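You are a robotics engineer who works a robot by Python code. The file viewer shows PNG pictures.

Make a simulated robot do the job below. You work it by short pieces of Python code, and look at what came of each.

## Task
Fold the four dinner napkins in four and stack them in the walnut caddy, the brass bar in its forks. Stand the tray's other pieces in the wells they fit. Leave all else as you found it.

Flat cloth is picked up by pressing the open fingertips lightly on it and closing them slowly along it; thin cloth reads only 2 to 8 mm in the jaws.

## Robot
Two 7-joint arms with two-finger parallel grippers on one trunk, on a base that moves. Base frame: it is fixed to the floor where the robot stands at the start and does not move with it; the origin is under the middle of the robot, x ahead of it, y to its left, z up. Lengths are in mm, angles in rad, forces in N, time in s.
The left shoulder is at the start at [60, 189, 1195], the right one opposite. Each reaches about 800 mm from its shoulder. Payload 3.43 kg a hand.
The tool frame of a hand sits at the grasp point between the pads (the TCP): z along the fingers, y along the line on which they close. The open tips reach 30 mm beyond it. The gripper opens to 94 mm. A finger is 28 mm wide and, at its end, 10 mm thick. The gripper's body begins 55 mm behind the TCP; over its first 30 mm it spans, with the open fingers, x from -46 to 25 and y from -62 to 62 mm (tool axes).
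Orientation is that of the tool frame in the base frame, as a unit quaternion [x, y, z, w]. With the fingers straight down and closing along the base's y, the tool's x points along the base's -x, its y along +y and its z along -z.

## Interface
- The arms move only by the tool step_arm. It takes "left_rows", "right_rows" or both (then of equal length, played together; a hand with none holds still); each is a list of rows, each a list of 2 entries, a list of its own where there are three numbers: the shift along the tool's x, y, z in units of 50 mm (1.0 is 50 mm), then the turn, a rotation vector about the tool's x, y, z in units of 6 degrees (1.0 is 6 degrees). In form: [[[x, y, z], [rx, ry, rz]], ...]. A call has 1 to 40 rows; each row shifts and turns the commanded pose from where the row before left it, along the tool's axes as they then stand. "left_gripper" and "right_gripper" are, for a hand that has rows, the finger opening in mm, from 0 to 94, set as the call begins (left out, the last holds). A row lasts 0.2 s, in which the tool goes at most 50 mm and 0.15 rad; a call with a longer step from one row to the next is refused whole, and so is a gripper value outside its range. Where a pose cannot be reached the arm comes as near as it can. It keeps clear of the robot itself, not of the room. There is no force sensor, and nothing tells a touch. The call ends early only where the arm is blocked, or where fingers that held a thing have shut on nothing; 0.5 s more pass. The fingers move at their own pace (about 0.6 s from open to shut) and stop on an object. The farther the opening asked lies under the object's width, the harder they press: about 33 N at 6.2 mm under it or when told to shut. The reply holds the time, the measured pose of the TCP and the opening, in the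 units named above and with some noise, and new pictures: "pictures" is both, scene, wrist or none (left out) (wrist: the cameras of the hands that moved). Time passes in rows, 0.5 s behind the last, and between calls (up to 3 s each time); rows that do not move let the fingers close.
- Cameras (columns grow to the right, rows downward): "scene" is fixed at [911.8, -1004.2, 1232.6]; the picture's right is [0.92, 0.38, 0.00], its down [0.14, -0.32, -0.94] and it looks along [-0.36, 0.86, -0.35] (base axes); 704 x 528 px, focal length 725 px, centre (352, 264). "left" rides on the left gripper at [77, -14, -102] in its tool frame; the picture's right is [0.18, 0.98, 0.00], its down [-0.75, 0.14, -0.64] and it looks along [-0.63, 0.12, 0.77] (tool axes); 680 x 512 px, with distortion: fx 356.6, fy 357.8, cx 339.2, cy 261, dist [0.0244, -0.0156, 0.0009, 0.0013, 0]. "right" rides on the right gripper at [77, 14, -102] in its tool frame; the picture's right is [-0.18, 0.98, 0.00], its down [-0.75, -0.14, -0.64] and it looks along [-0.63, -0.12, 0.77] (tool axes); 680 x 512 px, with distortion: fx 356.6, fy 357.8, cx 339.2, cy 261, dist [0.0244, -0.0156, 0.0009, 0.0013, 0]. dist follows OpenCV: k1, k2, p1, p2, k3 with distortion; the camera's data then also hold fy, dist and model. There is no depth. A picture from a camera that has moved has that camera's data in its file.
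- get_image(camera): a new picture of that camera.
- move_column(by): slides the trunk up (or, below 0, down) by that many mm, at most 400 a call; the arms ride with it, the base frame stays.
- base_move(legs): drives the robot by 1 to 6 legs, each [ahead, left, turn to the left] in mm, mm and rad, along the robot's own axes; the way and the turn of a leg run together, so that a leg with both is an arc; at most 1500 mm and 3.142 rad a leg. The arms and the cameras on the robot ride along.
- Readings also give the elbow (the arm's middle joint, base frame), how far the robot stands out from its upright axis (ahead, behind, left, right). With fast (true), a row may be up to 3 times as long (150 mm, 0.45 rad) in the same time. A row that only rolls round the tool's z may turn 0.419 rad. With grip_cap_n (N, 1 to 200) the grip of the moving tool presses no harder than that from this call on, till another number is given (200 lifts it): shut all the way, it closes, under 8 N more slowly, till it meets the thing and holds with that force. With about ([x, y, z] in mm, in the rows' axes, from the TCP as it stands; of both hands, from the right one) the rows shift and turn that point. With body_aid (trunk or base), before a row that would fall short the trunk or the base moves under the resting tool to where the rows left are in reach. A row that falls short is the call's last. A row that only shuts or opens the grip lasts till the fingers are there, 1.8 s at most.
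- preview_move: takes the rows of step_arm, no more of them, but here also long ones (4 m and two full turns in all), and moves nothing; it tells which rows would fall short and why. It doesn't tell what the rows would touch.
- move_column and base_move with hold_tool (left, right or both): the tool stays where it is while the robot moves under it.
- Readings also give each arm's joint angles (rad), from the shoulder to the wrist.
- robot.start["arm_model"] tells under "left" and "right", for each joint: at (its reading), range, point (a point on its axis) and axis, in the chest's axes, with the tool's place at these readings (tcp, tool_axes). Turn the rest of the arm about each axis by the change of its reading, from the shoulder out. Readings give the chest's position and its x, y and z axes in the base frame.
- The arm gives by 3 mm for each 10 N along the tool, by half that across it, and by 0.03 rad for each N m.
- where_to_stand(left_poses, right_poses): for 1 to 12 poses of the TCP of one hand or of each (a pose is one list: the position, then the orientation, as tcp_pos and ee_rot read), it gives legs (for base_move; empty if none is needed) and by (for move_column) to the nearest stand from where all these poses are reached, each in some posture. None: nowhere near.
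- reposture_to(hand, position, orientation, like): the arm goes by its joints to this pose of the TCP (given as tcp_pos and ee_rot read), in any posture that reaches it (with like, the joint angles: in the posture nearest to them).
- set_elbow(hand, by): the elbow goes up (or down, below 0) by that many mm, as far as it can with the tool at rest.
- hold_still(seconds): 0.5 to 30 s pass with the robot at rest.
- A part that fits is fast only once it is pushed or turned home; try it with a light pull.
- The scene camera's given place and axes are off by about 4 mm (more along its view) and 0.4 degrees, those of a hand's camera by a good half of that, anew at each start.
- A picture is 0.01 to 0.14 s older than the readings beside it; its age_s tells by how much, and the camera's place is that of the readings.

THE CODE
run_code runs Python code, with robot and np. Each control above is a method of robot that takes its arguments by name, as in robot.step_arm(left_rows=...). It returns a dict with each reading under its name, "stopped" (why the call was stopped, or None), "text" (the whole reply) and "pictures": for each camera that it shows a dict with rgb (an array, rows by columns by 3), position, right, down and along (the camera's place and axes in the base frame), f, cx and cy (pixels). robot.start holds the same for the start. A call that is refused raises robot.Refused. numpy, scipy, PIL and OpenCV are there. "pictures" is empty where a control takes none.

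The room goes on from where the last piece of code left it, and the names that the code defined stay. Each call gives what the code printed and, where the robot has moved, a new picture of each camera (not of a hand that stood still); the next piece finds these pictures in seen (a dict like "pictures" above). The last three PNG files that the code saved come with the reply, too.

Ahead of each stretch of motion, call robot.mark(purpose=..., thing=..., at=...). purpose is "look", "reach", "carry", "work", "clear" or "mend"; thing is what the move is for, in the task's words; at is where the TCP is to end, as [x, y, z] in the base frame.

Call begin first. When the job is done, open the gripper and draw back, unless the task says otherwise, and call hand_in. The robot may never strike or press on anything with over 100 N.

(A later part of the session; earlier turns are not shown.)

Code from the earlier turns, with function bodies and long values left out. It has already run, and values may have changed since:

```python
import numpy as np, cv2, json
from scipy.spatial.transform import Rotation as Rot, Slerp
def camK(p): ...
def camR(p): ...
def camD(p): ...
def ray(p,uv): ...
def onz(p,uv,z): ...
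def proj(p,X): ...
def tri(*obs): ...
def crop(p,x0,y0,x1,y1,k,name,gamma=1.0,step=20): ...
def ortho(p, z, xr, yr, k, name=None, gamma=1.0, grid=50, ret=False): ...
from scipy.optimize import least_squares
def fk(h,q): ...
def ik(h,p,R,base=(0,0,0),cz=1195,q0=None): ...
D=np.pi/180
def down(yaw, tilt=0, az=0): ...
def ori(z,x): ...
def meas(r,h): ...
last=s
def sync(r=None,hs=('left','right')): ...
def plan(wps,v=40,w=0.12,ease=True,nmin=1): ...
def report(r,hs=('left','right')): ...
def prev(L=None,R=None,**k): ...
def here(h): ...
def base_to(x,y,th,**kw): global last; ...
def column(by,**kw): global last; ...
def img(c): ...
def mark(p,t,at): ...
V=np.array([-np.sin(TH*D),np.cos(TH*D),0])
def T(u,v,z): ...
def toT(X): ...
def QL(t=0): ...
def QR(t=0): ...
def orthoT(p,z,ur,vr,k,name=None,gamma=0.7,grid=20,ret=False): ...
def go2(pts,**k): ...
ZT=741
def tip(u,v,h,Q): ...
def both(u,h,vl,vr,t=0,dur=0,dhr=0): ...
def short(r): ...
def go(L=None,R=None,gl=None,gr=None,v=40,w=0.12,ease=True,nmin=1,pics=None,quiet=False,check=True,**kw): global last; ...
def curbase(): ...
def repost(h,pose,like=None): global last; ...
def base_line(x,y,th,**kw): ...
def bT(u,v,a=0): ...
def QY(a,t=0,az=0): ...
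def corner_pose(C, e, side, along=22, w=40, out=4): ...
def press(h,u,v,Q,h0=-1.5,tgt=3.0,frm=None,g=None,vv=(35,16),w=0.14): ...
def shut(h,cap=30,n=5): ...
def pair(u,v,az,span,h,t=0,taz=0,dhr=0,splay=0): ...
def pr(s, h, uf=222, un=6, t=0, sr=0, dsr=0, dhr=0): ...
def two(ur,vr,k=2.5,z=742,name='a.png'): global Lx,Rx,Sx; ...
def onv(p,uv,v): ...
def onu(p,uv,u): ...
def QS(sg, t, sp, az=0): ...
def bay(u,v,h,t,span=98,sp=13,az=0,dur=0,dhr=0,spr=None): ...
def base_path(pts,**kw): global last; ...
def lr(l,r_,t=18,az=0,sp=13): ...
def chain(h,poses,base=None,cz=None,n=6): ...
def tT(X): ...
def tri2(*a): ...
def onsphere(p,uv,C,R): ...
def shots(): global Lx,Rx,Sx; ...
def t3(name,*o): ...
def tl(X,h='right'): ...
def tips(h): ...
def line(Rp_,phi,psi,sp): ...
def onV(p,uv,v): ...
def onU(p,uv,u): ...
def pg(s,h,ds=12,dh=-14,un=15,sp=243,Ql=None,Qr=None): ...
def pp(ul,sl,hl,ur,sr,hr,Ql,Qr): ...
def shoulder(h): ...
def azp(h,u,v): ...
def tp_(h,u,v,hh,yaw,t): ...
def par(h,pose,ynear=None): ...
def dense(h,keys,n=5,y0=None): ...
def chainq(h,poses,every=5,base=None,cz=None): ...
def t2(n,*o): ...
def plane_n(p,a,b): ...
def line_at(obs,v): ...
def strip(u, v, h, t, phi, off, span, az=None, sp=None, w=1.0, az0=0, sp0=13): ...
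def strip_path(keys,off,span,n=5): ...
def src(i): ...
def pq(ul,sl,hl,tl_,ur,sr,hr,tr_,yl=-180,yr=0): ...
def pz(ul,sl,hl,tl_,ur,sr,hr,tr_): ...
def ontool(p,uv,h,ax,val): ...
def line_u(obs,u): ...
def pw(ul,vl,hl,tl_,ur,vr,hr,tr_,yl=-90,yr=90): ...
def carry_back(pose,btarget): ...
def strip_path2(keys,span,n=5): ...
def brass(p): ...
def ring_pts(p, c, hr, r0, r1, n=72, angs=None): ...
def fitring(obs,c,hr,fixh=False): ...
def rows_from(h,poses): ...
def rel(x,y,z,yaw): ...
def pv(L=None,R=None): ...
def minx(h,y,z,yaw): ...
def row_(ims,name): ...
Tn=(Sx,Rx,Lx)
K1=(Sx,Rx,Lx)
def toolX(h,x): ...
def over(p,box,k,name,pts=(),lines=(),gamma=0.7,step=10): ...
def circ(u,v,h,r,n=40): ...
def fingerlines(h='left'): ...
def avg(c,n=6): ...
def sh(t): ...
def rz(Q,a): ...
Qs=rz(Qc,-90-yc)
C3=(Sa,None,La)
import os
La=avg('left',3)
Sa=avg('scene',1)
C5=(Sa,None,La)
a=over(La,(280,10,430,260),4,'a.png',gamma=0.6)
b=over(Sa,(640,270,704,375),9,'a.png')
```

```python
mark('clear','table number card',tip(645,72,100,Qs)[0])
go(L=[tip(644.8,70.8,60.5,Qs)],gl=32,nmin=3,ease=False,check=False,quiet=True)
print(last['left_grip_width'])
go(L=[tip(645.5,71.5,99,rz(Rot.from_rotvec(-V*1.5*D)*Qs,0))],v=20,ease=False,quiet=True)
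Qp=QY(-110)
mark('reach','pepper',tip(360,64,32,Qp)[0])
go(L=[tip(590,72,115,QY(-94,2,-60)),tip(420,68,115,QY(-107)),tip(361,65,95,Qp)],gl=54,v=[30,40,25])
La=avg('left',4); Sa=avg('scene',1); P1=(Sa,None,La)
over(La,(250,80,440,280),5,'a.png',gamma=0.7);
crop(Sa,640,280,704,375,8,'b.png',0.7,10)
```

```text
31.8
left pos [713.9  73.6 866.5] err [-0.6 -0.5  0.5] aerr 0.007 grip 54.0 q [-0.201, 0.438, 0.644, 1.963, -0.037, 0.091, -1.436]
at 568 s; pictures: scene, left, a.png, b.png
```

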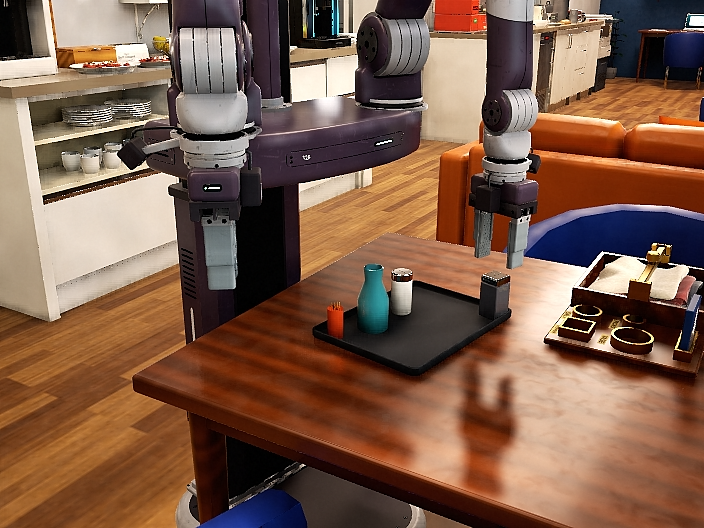

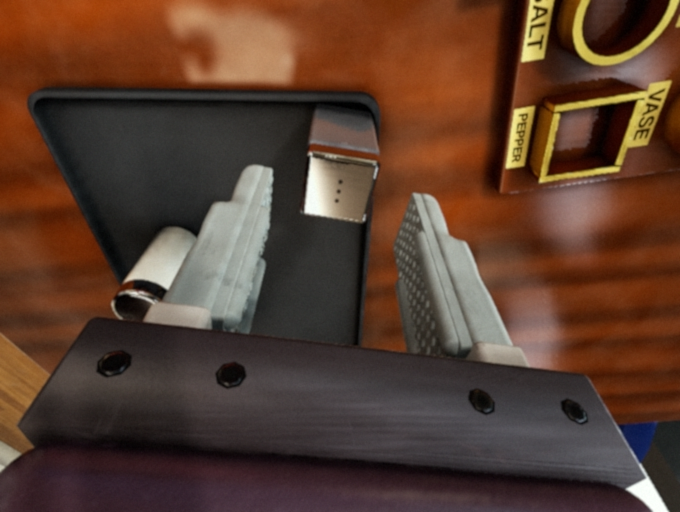

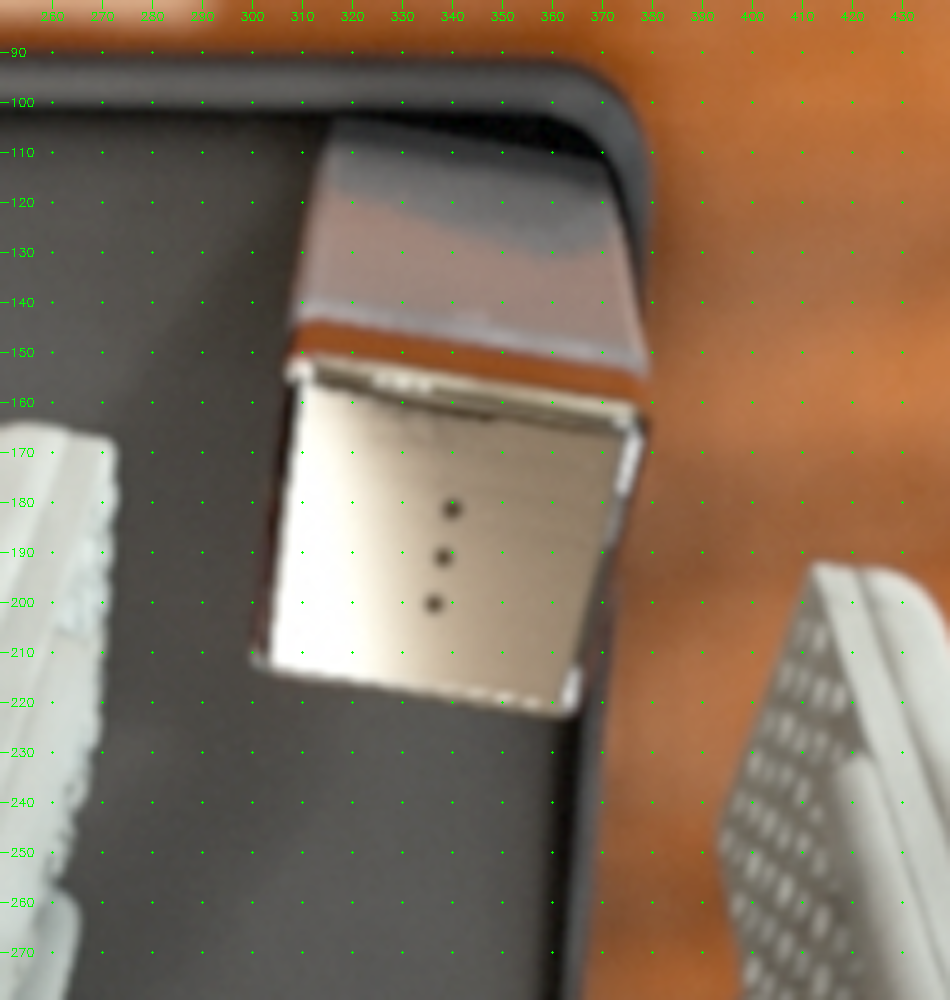

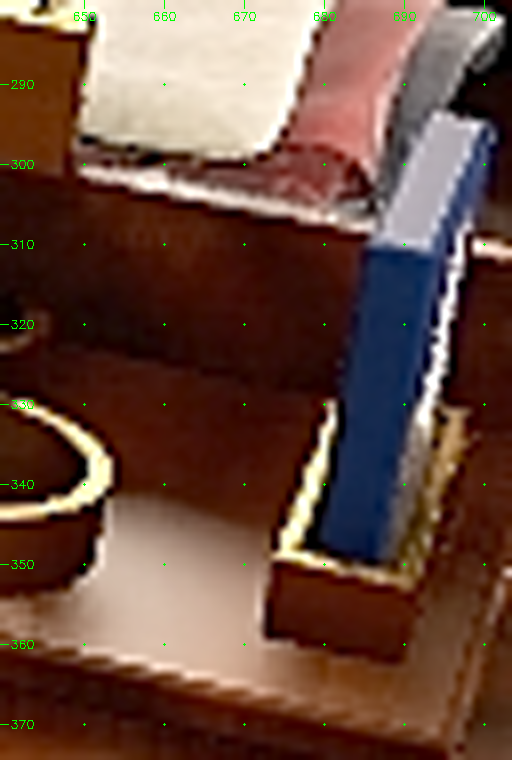

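```python
La=P1[2]
t2('pep',(La,(338.3,191)),(Tn[2],(163.5,203.3))); t2('pep',(La,(338.3,191)),(K1[2],(534.5,295)))
for hh in (76,79):
    P=np.array([tT(onz(La,uv,ZT+hh)) for uv in [(307.5,152),(378.5,163),(364.5,223),(300.5,212.5)]]); d=np.roll(P,-1,0)-P
    print(hh,tT(onz(La,(338.3,191),ZT+hh)),P.mean(0).round(1),np.linalg.norm(d,axis=1).round(1),np.degrees(np.arctan2(d[:,1],d[:,0])).round(1))
for hh in (3,7): 
    P=np.array([tT(onz(La,uv,ZT+hh)) for uv in [(316.5,103),(370.5,111.5)]]); print(P,np.linalg.norm(P[1]-P[0]),P.mean(0)-np.linalg.norm(P[1]-P[0])/2*np.array([np.cos(70*D),np.sin(70*D),0]))
```

```text
pep [358.9  62.2  76.8] [1.8, 1.8]
pep [359.5  61.5  80.1] [0.6, 0.6]
76 [358.7  59.7  76. ] [358.5  60.5  76. ] [32.3 32.8 32.9 31.6] [ -18.4 -107.8  159.5   71.2]
79 [358.9  61.3  79. ] [358.8  62.1  79. ] [31.5 32.1 32.2 31. ] [ -18.5 -107.6  159.5   71.2]
[[349.   80.2   3. ]
 [380.5  70.1   3. ]] 33.07960096494515 [359.1  59.6   3. ]
[[349.4  81.3   7. ]
 [380.3  71.3   7. ]] 32.47783859803485 [359.3  61.    7. ]
at 568 s; pictures: none, as the robot has not moved
```

```python
Qp=QY(-108.7)
go(L=[tip(358.6,61.5,76,Qp),tip(358.6,61.5,33,Qp)],v=[14,20])
shut('left',18,5)
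La=avg('left',4); Sa=avg('scene',1); P2=(Sa,None,La)
over(La,(270,90,430,280),5,'a.png',gamma=0.6);
```

```text
left pos [710.7  71.1 804.3] err [-0.9  0.2  0.3] aerr 0.003 grip 54.0 q [-0.213, 0.59, 0.773, 1.782, -0.106, -0.003, -1.332]
left pos [710.9  70.9 803.7] err [-0.7 -0.  -0.3] aerr 0.004 grip 38.5 q [-0.213, 0.595, 0.77, 1.78, -0.108, -0.005, -1.33]
at 572 s; pictures: scene, left, a.png
```

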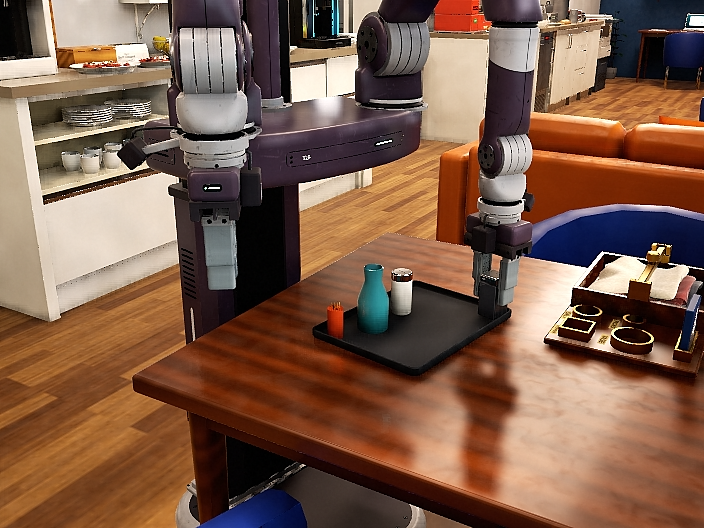

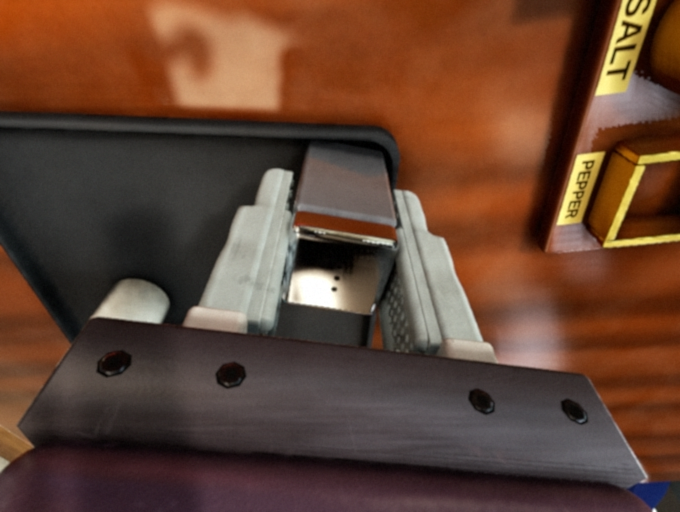

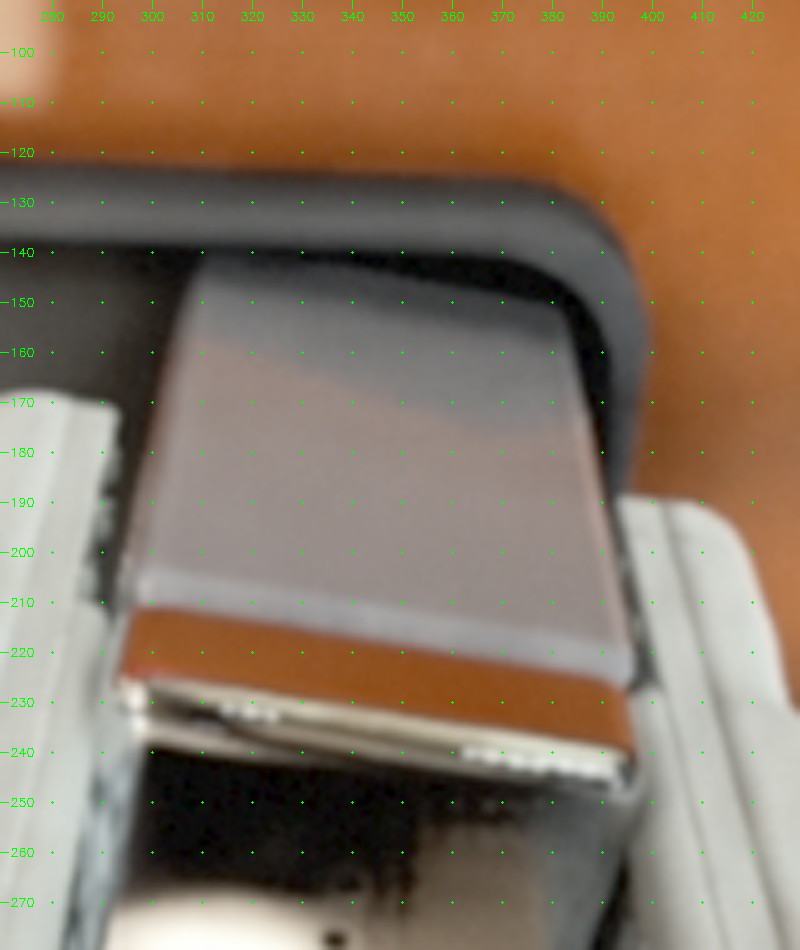

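```python
La=P2[2]
print([tT(onz(La,uv,ZT+4)) for uv in [(309.5,139.5),(382,150.5)]], tT(onz(La,(336.5,277.5),ZT+78)), tips('left'))
Qw=QY(-90)
mark('carry','pepper',tip(495.5,45.3,42,Qw)[0])
go(L=[tip(359,61.5,55,Qp),tip(385,59,74,QY(-105)),tip(465,48.5,76,QY(-93)),tip(495.5,45.5,66,Qw)],v=[16,24,30,18])
La=avg('left',4); Sa=avg('scene',1); P3=(Sa,None,La)
a=over(La,(270,90,430,250),5,'a.png',gamma=0.6)
b=over(Sa,(545,270,615,350),10,'a.png'); row_([a,b],'a.png')
```

```text
[array([345.8,  79.4,   4. ]), array([378.4,  69.6,   4. ])] [356.1  60.2  78. ] [358.6  61.5  33. ]
left pos [843.6  36.1 837. ] err [-1.5 -0.3  0. ] aerr 0.006 grip 38.5 q [-0.103, 0.749, 0.564, 1.398, -0.003, 0.424, -1.218]
at 574 s; pictures: scene, left, a.png
```

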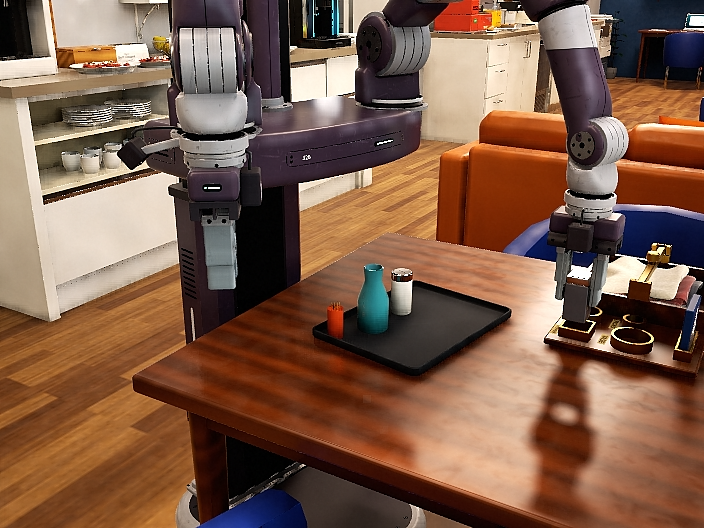

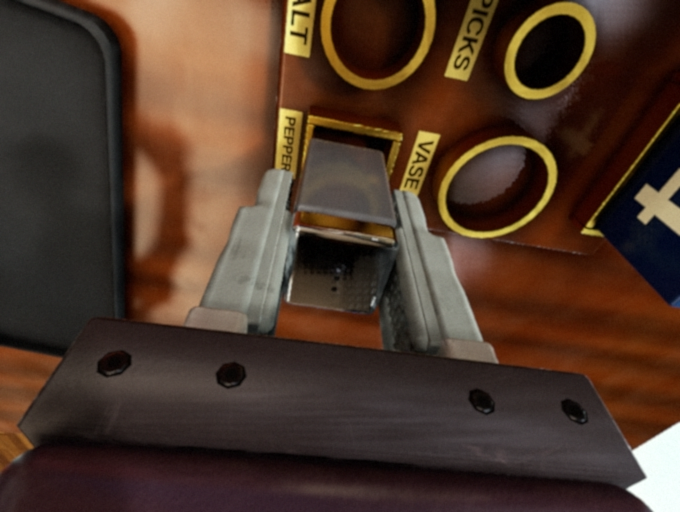

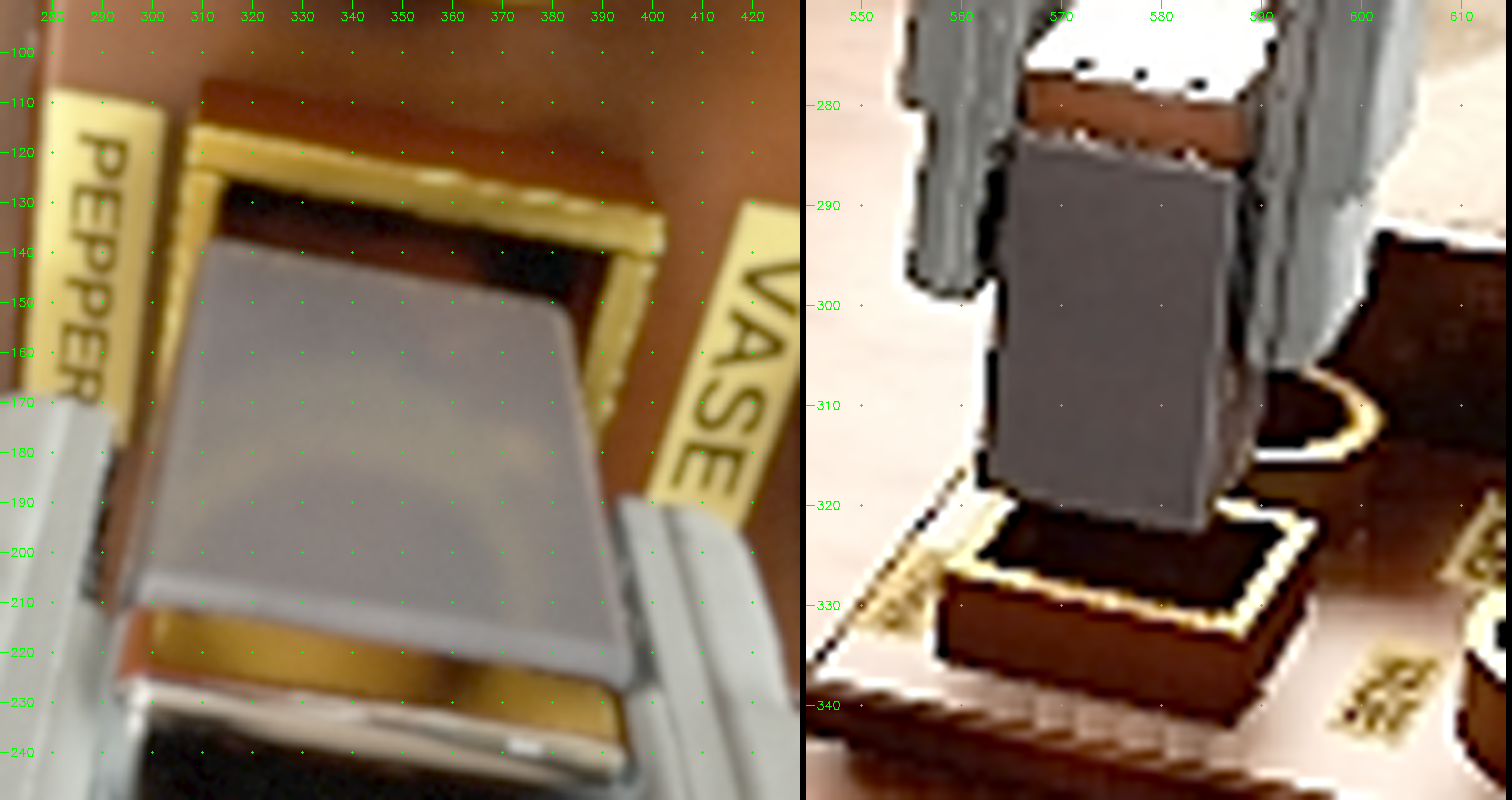

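```python
La=P3[2]; Sa=P3[0]
print('foot',[tT(onz(La,uv,ZT+37)) for uv in [(309.5,137),(383,149.5)]])
print('rim inner',[tT(onz(La,uv,ZT+26)) for uv in [(314.5,125),(392.5,139.5)]],'outer',[tT(onz(La,uv,ZT+26)) for uv in [(307,114.5),(403,132.5)]])
print('scene foot',[tT(onV(Sa,uv,24)) for uv in [(562.3,318.7),(584.3,322.6)]],'rim',[tT(onV(Sa,uv,18)) for uv in [(558,326.8),(588.5,333)]])
```

```text
foot [array([477.2,  60. ,  37. ]), array([511.7,  60.5,  37. ])]
rim inner [array([478.7,  61.8,  26. ]), array([517.3,  62. ,  26. ])] outer [array([474.5,  66. ,  26. ]), array([521.3,  66.2,  26. ])]
scene foot [array([476.7,  24. ,  37.5]), array([508.7,  24. ,  38.8])] rim [array([473.2,  18. ,  25.9]), array([517.6,  18. ,  26.7])]
at 574 s; pictures: none, as the robot has not moved
```

```python
go(L=[tip(498.4,45.0,59,Qw),tip(498.4,45.0,51,Qw)],v=[5,4.5],ease=False)
La=avg('left',3); Sa=avg('scene',1); P4=(Sa,None,La)
a=over(La,(270,90,430,250),5,'a.png',gamma=0.6)
b=over(Sa,(545,270,615,350),10,'a.png'); row_([a,b],'a.png')
```

```text
left pos [846.4  35.2 821.2] err [-1.5 -0.3 -0.8] aerr 0.003 grip 38.5 q [-0.103, 0.801, 0.562, 1.358, -0.003, 0.419, -1.218]
at 575 s; pictures: scene, left, a.png
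```

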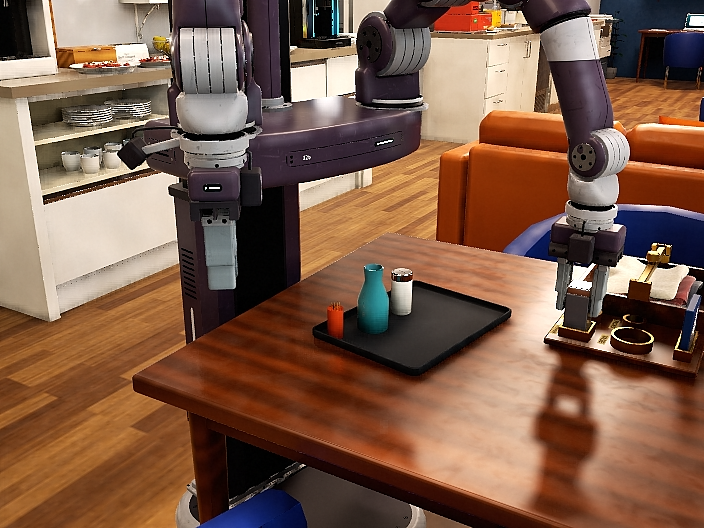

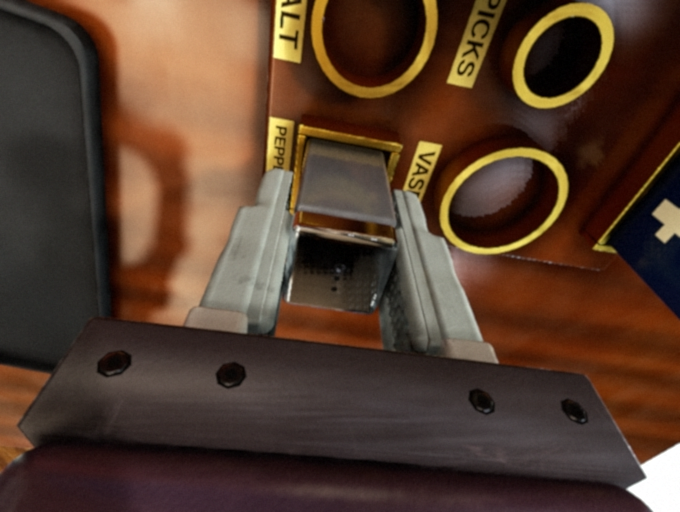

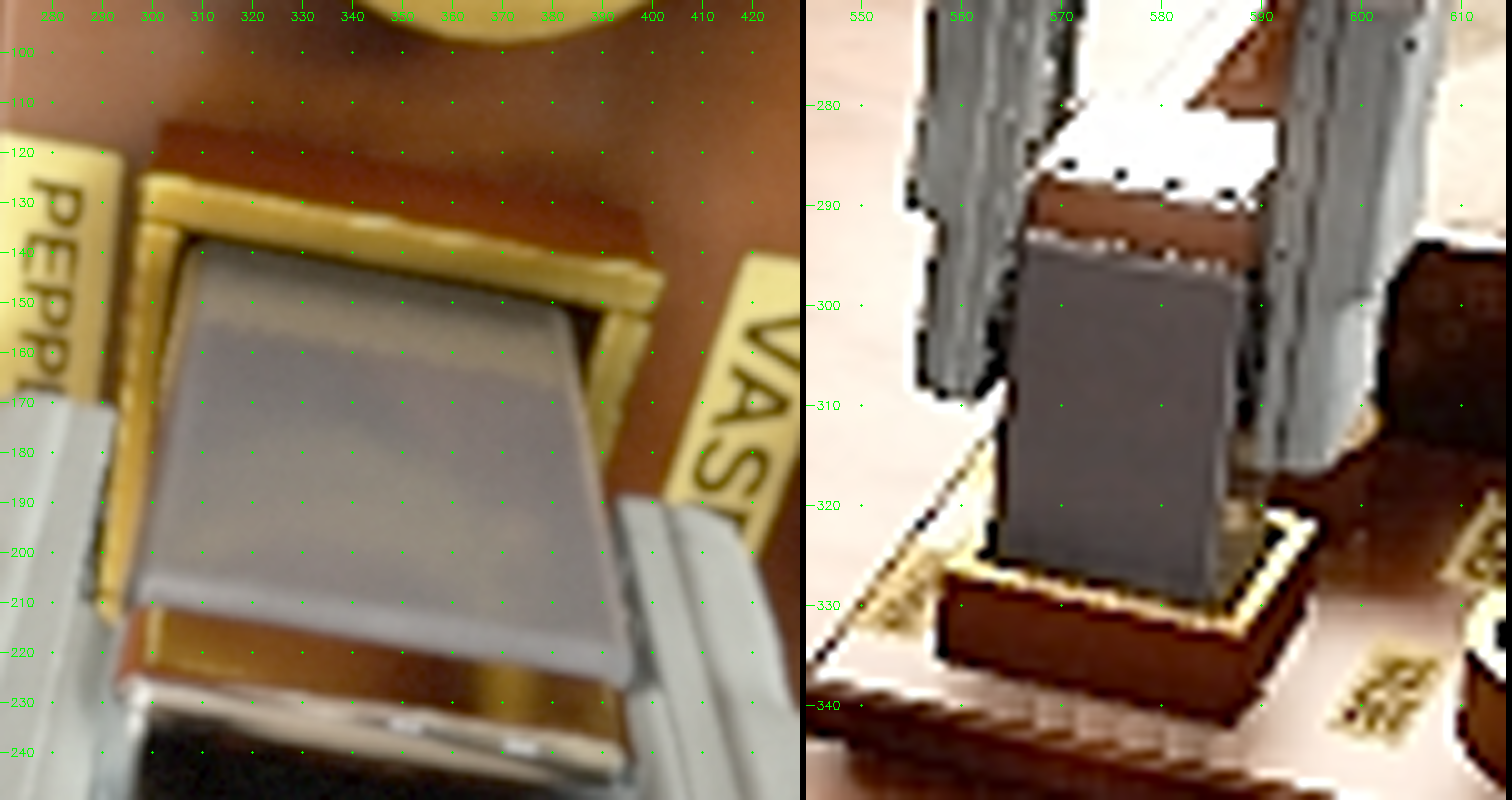

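```python
go(L=[tip(498.7,44.9,40.8,Qw)],v=5,ease=False)
La=avg('left',2); Sa=avg('scene',1); P5=(Sa,None,La)
b=over(Sa,(545,270,615,350),10,'a.png')
t2('picks top',(K1[1],(635,215.5)),(K1[0],(334.8,308)))
print('vase top',[tT(onz(K1[0],(373.3,266.7),ZT+h)) for h in (105,108)])
print('salt top',[tT(onz(K1[0],(401.5,271.3),ZT+h)) for h in (73,76)])
crop(Sa,315,250,420,345,9,'b.png',0.7,10)
```

```text
left pos [846.9  35.3 811.2] err [-1.3 -0.1 -0.6] aerr 0.003 grip 38.5 q [-0.101, 0.831, 0.564, 1.339, -0.003, 0.407, -1.22]
picks top [ 182.1 -138.6   51.8] [1.2, 1.2]
vase top [array([215.8, -83.9, 105. ]), array([219.6, -90.8, 108. ])]
salt top [array([224.2,  -5.3,  73. ]), array([227.7, -12.3,  76. ])]
at 576 s; pictures: scene, left, a.png, b.png
```

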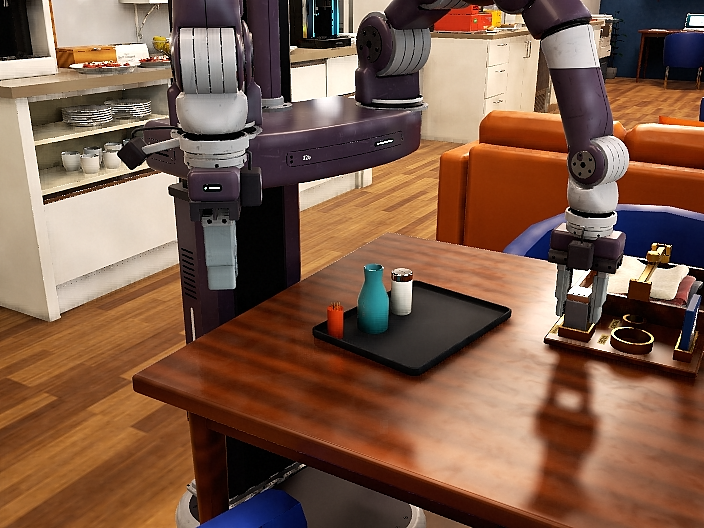

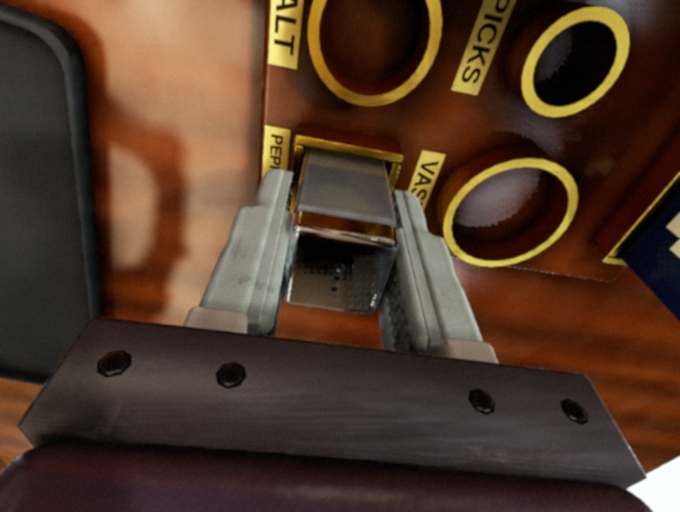

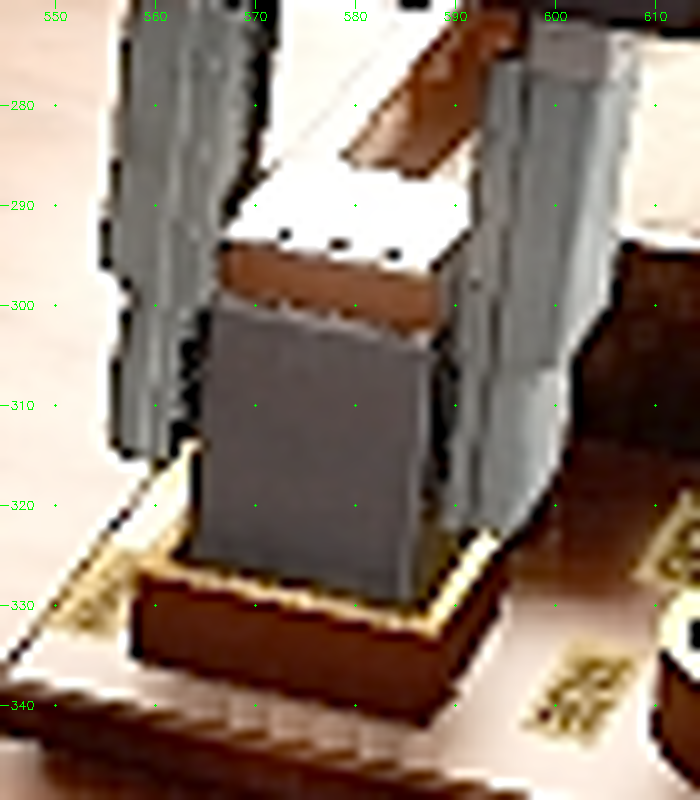

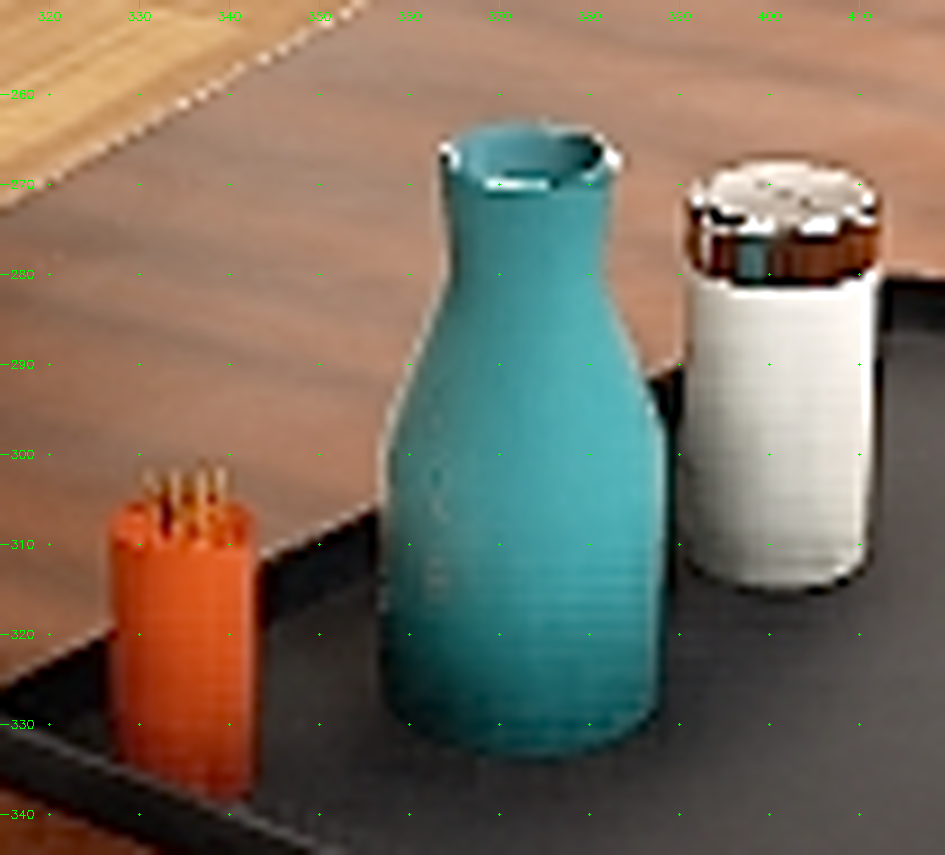

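```python
print('pad step',ontool(P5[2],(291,211),'left',0,12),ontool(P5[2],(401,227),'left',0,12),ontool(P5[2],(293,171),'left',0,10))
Qk=QY(-105)
pk=np.array([185,-131])
path=[tip(498.5,45,100,Qw),tip(450,15,122,QY(-94)),tip(300,-115,130,QY(-103)),tip(215,-140,112,Qk),tip(*pk,88,Qk)]
t=pv(L=path+[tip(*pk,33,Qk),tip(*pk,55,Qk),tip(235,-150,80,Qk)])['text']; print(sh(t))
if sh(t)=='ok':
    go(L=[tip(498.7,44.9,38.6,Qw)],v=5,ease=False)
    mark('clear','pepper',path[0][0])
    go(L=here('left'),gl=52,nmin=1,ease=False,check=False,quiet=True); print(last['left_grip_width'])
    go(L=[path[0]],v=24,ease=False,quiet=True)
    mark('reach','toothpick holder',tip(*pk,33,Qk)[0])
    go(L=path[1:],gl=44,v=[34,40,32,20])
    La=avg('left',4); Sa=avg('scene',1); H1=(Sa,None,La)
    over(La,(270,90,430,250),5,'a.png',gamma=0.6);
```

```text
pad step [ 12.  -20.3 -29.8] [ 12.   18.1 -28.8] [ 10.  -22.6   3. ]
ok
left pos [847.   35.3 811.1] err [-1.2 -0.1  1.5] aerr 0.004 grip 38.5 q [-0.101, 0.834, 0.56, 1.335, -0.003, 0.412, -1.218]
52.5
left pos [512.2 -96.8 858.3] err [-1.2 -0.8 -0.7] aerr 0.005 grip 43.7 q [-1.072, 0.473, 0.714, 1.723, 0.014, 0.232, -0.525]
at 581 s; pictures: scene, left, a.png
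```

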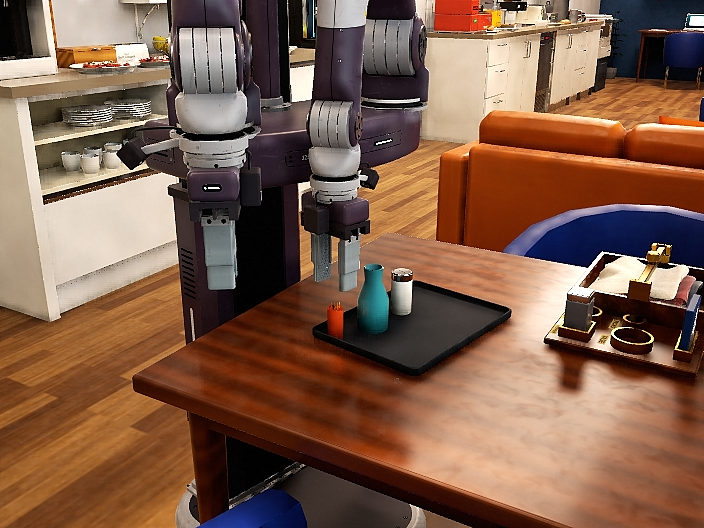

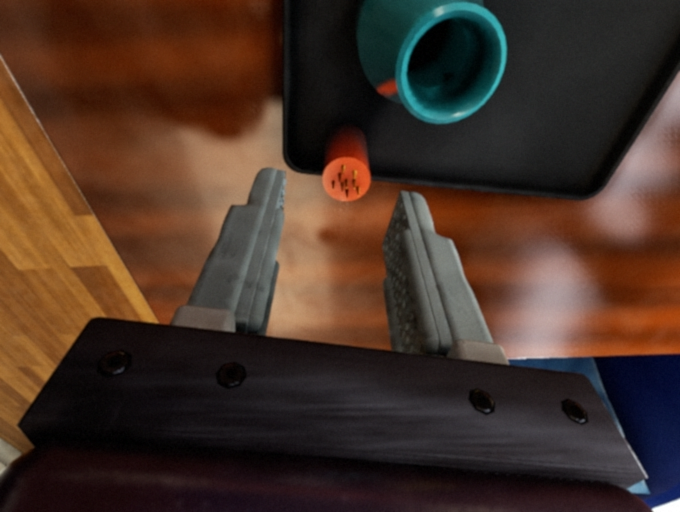

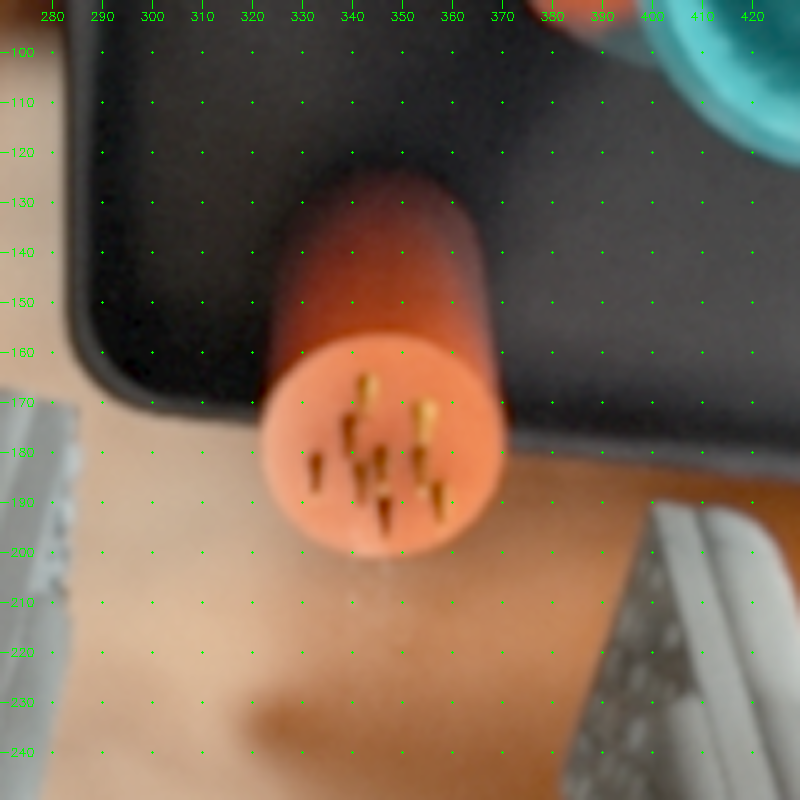

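```python
def fitc(p,uvs,h,r=None):
    P=np.array([toT(onz(p,uv,ZT+h))[:2] for uv in uvs])
    s=least_squares(lambda x:np.hypot(*(P-x[:2]).T)-(x[2] if r is None else r),np.r_[P.mean(0),15]); return s.x.round(1),round(float(np.abs(s.fun).max()),1)
La=H1[2]
top=[(346.5,156),(321.7,178),(370.7,179),(346,201),(329,163),(364,163),(329,194.5),(363,195)]
for h in (50,53,56): print(h,fitc(La,top,h))
print('foot',tT(onz(La,(348,123.5),ZT+4)))
mouth=[(463,1.5),(396,75),(507,52),(443,123.5)]
over(La,(340,0,530,140),5,'a.png',gamma=0.6);
```

```text
50 (array([ 186.1, -140. ,   12.8]), 0.1)
53 (array([ 186.2, -138.4,   12.5]), 0.1)
56 (array([ 186.2, -136.9,   12.3]), 0.1)
foot [ 188.4 -127.3    4. ]
at 581 s; pictures: a.png
```

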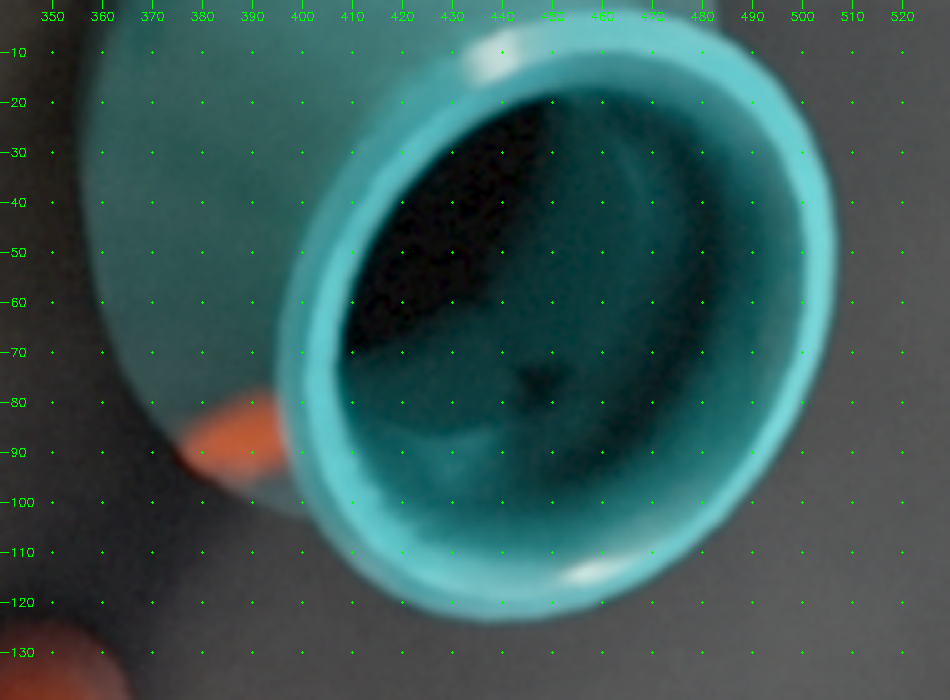

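```python
mouth=[(462,1.5),(395.3,75),(507,52),(440,123.5),(490,97),(413,112),(491,14),(415,24)]
for h in (105,108,111): print(h,fitc(H1[2],mouth,h))
go(L=[tip(186.1,-138.2,66,Qk),tip(186.1,-138.2,29,Qk)],v=[14,18])
shut('left',14,5)
La=avg('left',4); Sa=avg('scene',1); H2=(Sa,None,La)
over(La,(280,110,420,290),5,'a.png',gamma=0.55);
```

```text
105 (array([218.9, -79. ,  15.5]), 0.4)
108 (array([218.1, -78.3,  15.1]), 0.4)
111 (array([217.3, -77.6,  14.7]), 0.4)
left pos [ 512.9 -103.8  799.3] err [-0.6 -0.5 -0.7] aerr 0.006 grip 43.7 q [-1.07, 0.665, 0.744, 1.581, 0.031, 0.152, -0.543]
left pos [ 512.8 -103.7  799.3] err [-0.7 -0.4 -0.7] aerr 0.005 grip 22.9 q [-1.075, 0.668, 0.738, 1.583, -0.01, 0.155, -0.506]
at 585 s; pictures: scene, left, a.png
```

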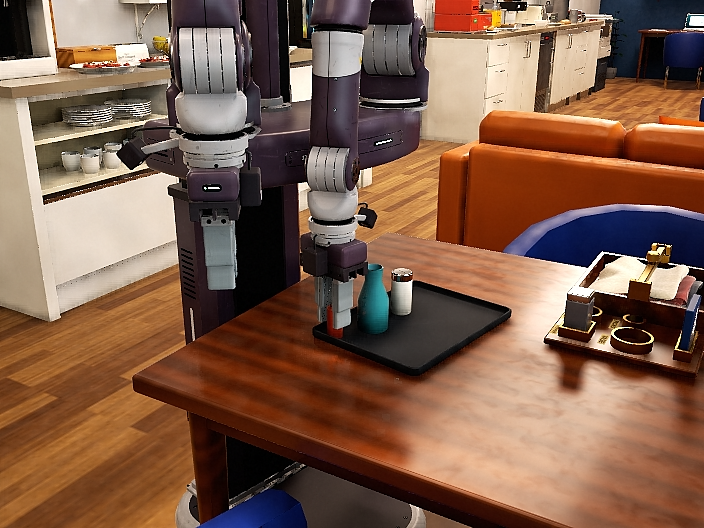

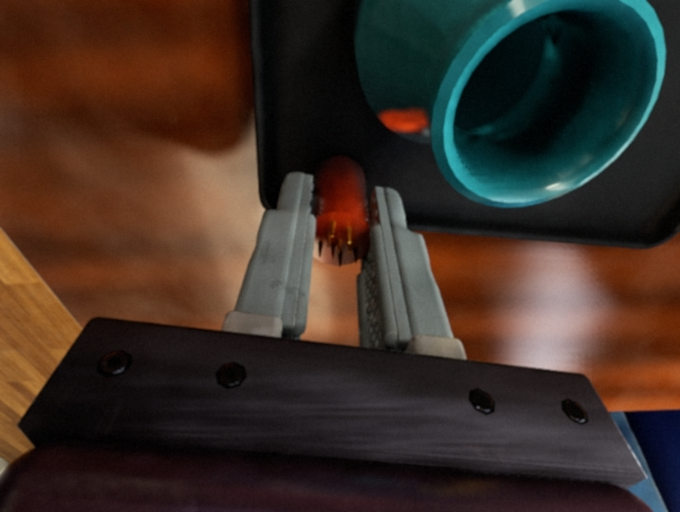

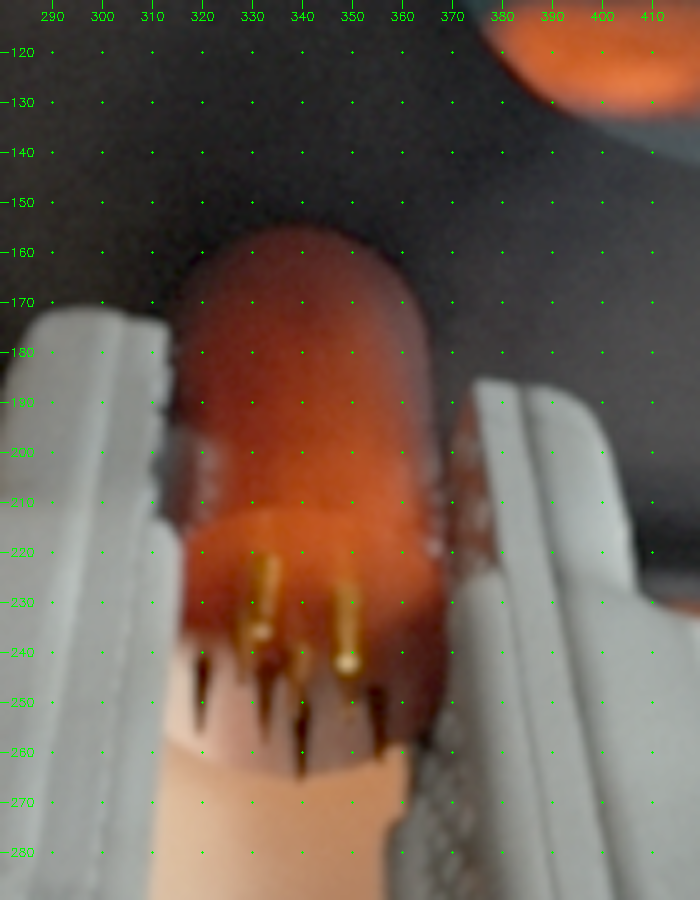

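```python
for nm,p in (('C3',C3[2]),('C5',C5[2]),('P3',P3[2]),('P5',P5[2]),('Tn',Tn[2])):
    for w,c,r in (('picks',(567,110),16),('salt',(496,106),21),('vase',(576,46),28)):
        pp=ring_pts(p,c,26,r-8,r+8)
        if len(pp)>25: print(nm,w,fitring([(p,pp)],c,26,True))
foot=[(340,154.5),(326,158.5),(318,166),(352,158),(361,166),(365,176)]
print('foot',fitc(H2[2],foot,4),fitc(H2[2],foot,4,12.0),tT(meas(last,'left')[0]))
```

```text
C3 picks (array([565.9, 109.3,  13.4,  18.2,  26. ]), 0.31, 80)
C3 salt (array([494. , 104.8,  18.3,  22.7,  26. ]), 0.11, 56)
C3 vase (array([574.7,  45.5,  25.7,  30.6,  26. ]), 0.62, 118)
C5 picks (array([565.5, 108.8,  13.5,  18.2,  26. ]), 0.47, 72)
C5 vase (array([574.4,  44.5,  25.9,  30.8,  26. ]), 0.54, 112)
P3 picks (array([571.6, 109.5,  13.8,  18.2,  26. ]), 0.08, 102)
P3 vase (array([580. ,  44.5,  26.2,  30.8,  26. ]), 0.15, 144)
P5 picks (array([572.1, 109.2,  13.9,  18.3,  26. ]), 0.06, 110)
P5 vase (array([580.6,  43.6,  26.5,  31. ,  26. ]), 0.16, 112)
Tn salt (array([496.4, 106.6,  18.4,  22.8,  26. ]), 0.37, 98)
foot (array([ 184.8, -139.2,   12.2]), 0.2) (array([ 184.8, -139. ,   15. ]), 0.2) [ 185.5 -138.7   58.3]
at 585 s; pictures: none, as the robot has not moved
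```

```python
mark('carry','toothpick holder',tip(569.5,110,36,Qw)[0])
go(L=[tip(188,-140,56,Qk),tip(235,-147,86,Qk),tip(315,-108,108,QY(-101)),tip(420,50,118,QY(-95)),tip(500,106,112,Qw),tip(560,110,78,Qw),tip(570,110.3,60,Qw)],v=[16,28,36,40,38,30,16])
La=avg('left',4); Sa=avg('scene',1); H3=(Sa,None,La)
a=over(La,(280,90,420,250),5,'a.png',gamma=0.6)
b=over(Sa,(600,265,670,345),10,'a.png'); row_([a,b],'a.png')
```

```text
left pos [927.7  90.7 830.7] err [-0.   0.3 -0.3] aerr 0.004 grip 22.9 q [0.082, 0.939, 0.443, 1.154, 0.0, 0.6, -1.412]
at 589 s; pictures: scene, left, a.png
```

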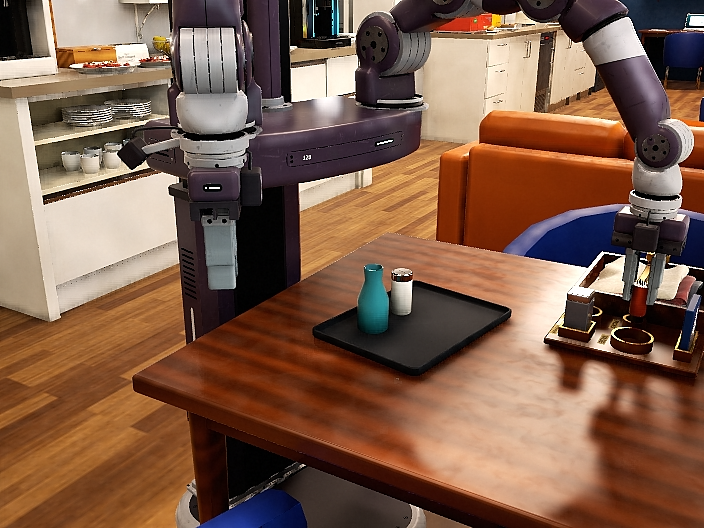

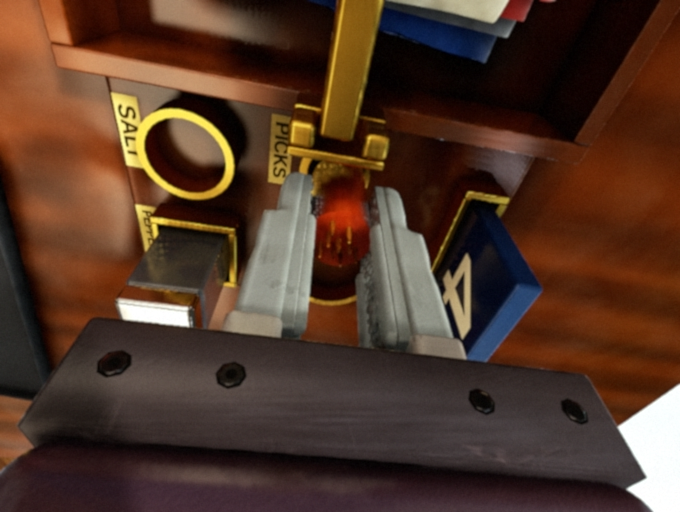

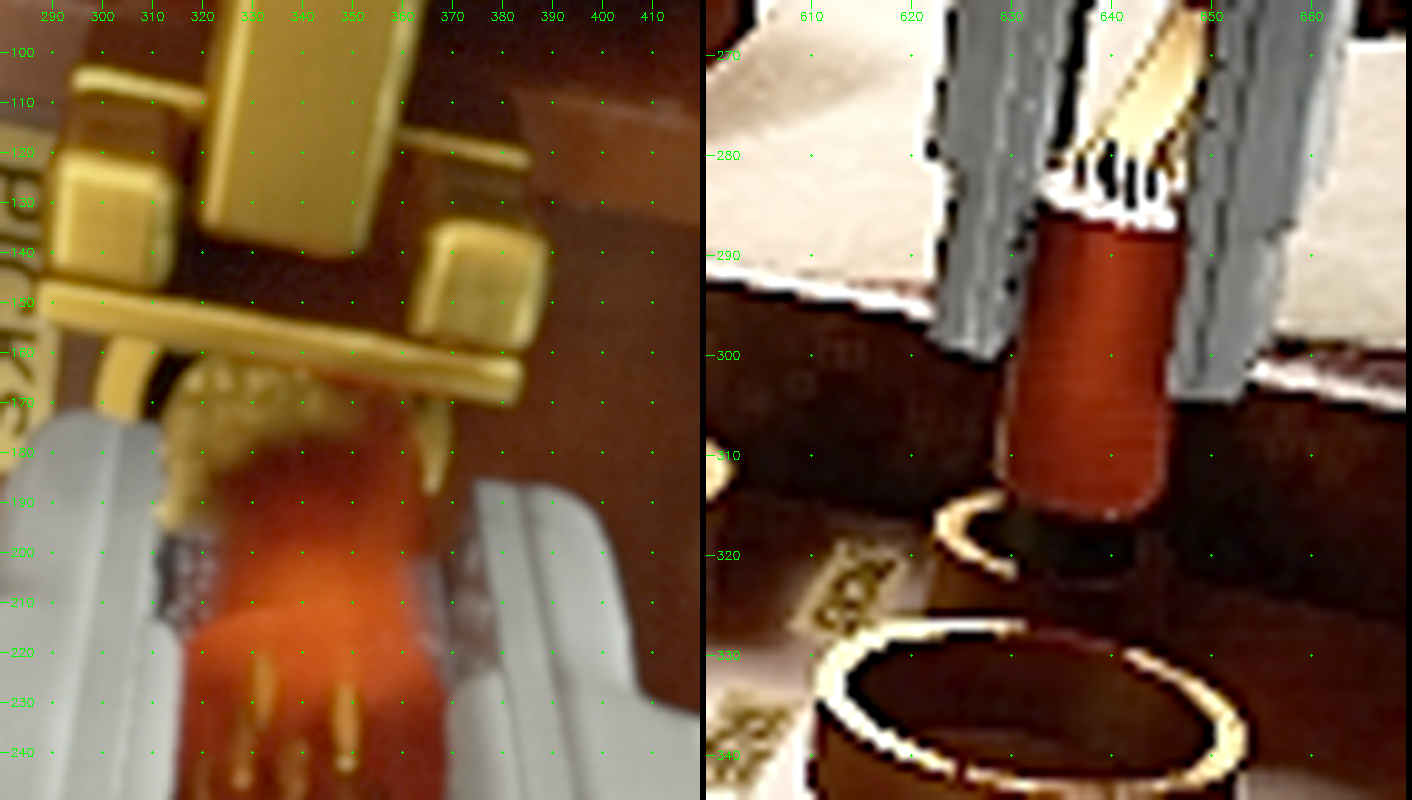

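```python
La=H3[2]; Sa=H3[0]
for b in (0,4):
    pp=ring_pts(La,(496,106),26+b,13,29); s=fitring([(La,pp)],(496,106),26+b,True)
    print('bias',b,'salt',s,'-> picks',s[0][:2]+[71.7,4.0])
    print('  rim pts',[tT(onz(La,uv,ZT+26+b)) for uv in [(298.5,169),(307.5,169),(369.7,177),(302.5,157),(312.5,158)]])
    print('  foot',fitc(La,foot,35.4+b), fitc(La,[(317,165),(312.5,174),(311,185)],35.4+b,12.2))
S1_=Tn[0]
def cyl(p,xl,xr,y,v): return tT(onV(p,((xl+xr)/2,y),v))
print('scene holder',cyl(Sa,628.7,645.5,312.5,105),'ring',tT(onV(S1_,(633.7,318.5),105)))
crop(S1_,612,305,655,332,20,'a.png',0.6,5)
```

```text
bias 0 salt (array([494.8, 102.6,  18.6,  23.3,  26. ]), 0.67, 124) -> picks [566.5 106.6]
  rim pts [array([549.8, 106.9,  26. ]), array([554.2, 107.7,  26. ]), array([585.8, 109.1,  26. ]), array([551. , 113.4,  26. ]), array([555.9, 113.8,  26. ])]
  foot (array([570.1, 109.8,  12.2]), 0.2) (array([568.7, 108.2,  15. ]), 0.3)
bias 4 salt (array([496.1, 104.7,  18.1,  22.8,  30. ]), 1.35, 134) -> picks [567.8 108.7]
  rim pts [array([549.9, 108.8,  30. ]), array([554.2, 109.6,  30. ]), array([585., 111.,  30.]), array([551.1, 115.3,  30. ]), array([555.9, 115.6,  30. ])]
  foot (array([569.7, 111.9,  11.9]), 0.2) (array([568.7, 110.2,  15. ]), 0.2)
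scene holder [567.8 105.   36.9] ring [564.3 105.   26.1]
at 589 s; pictures: a.png
```

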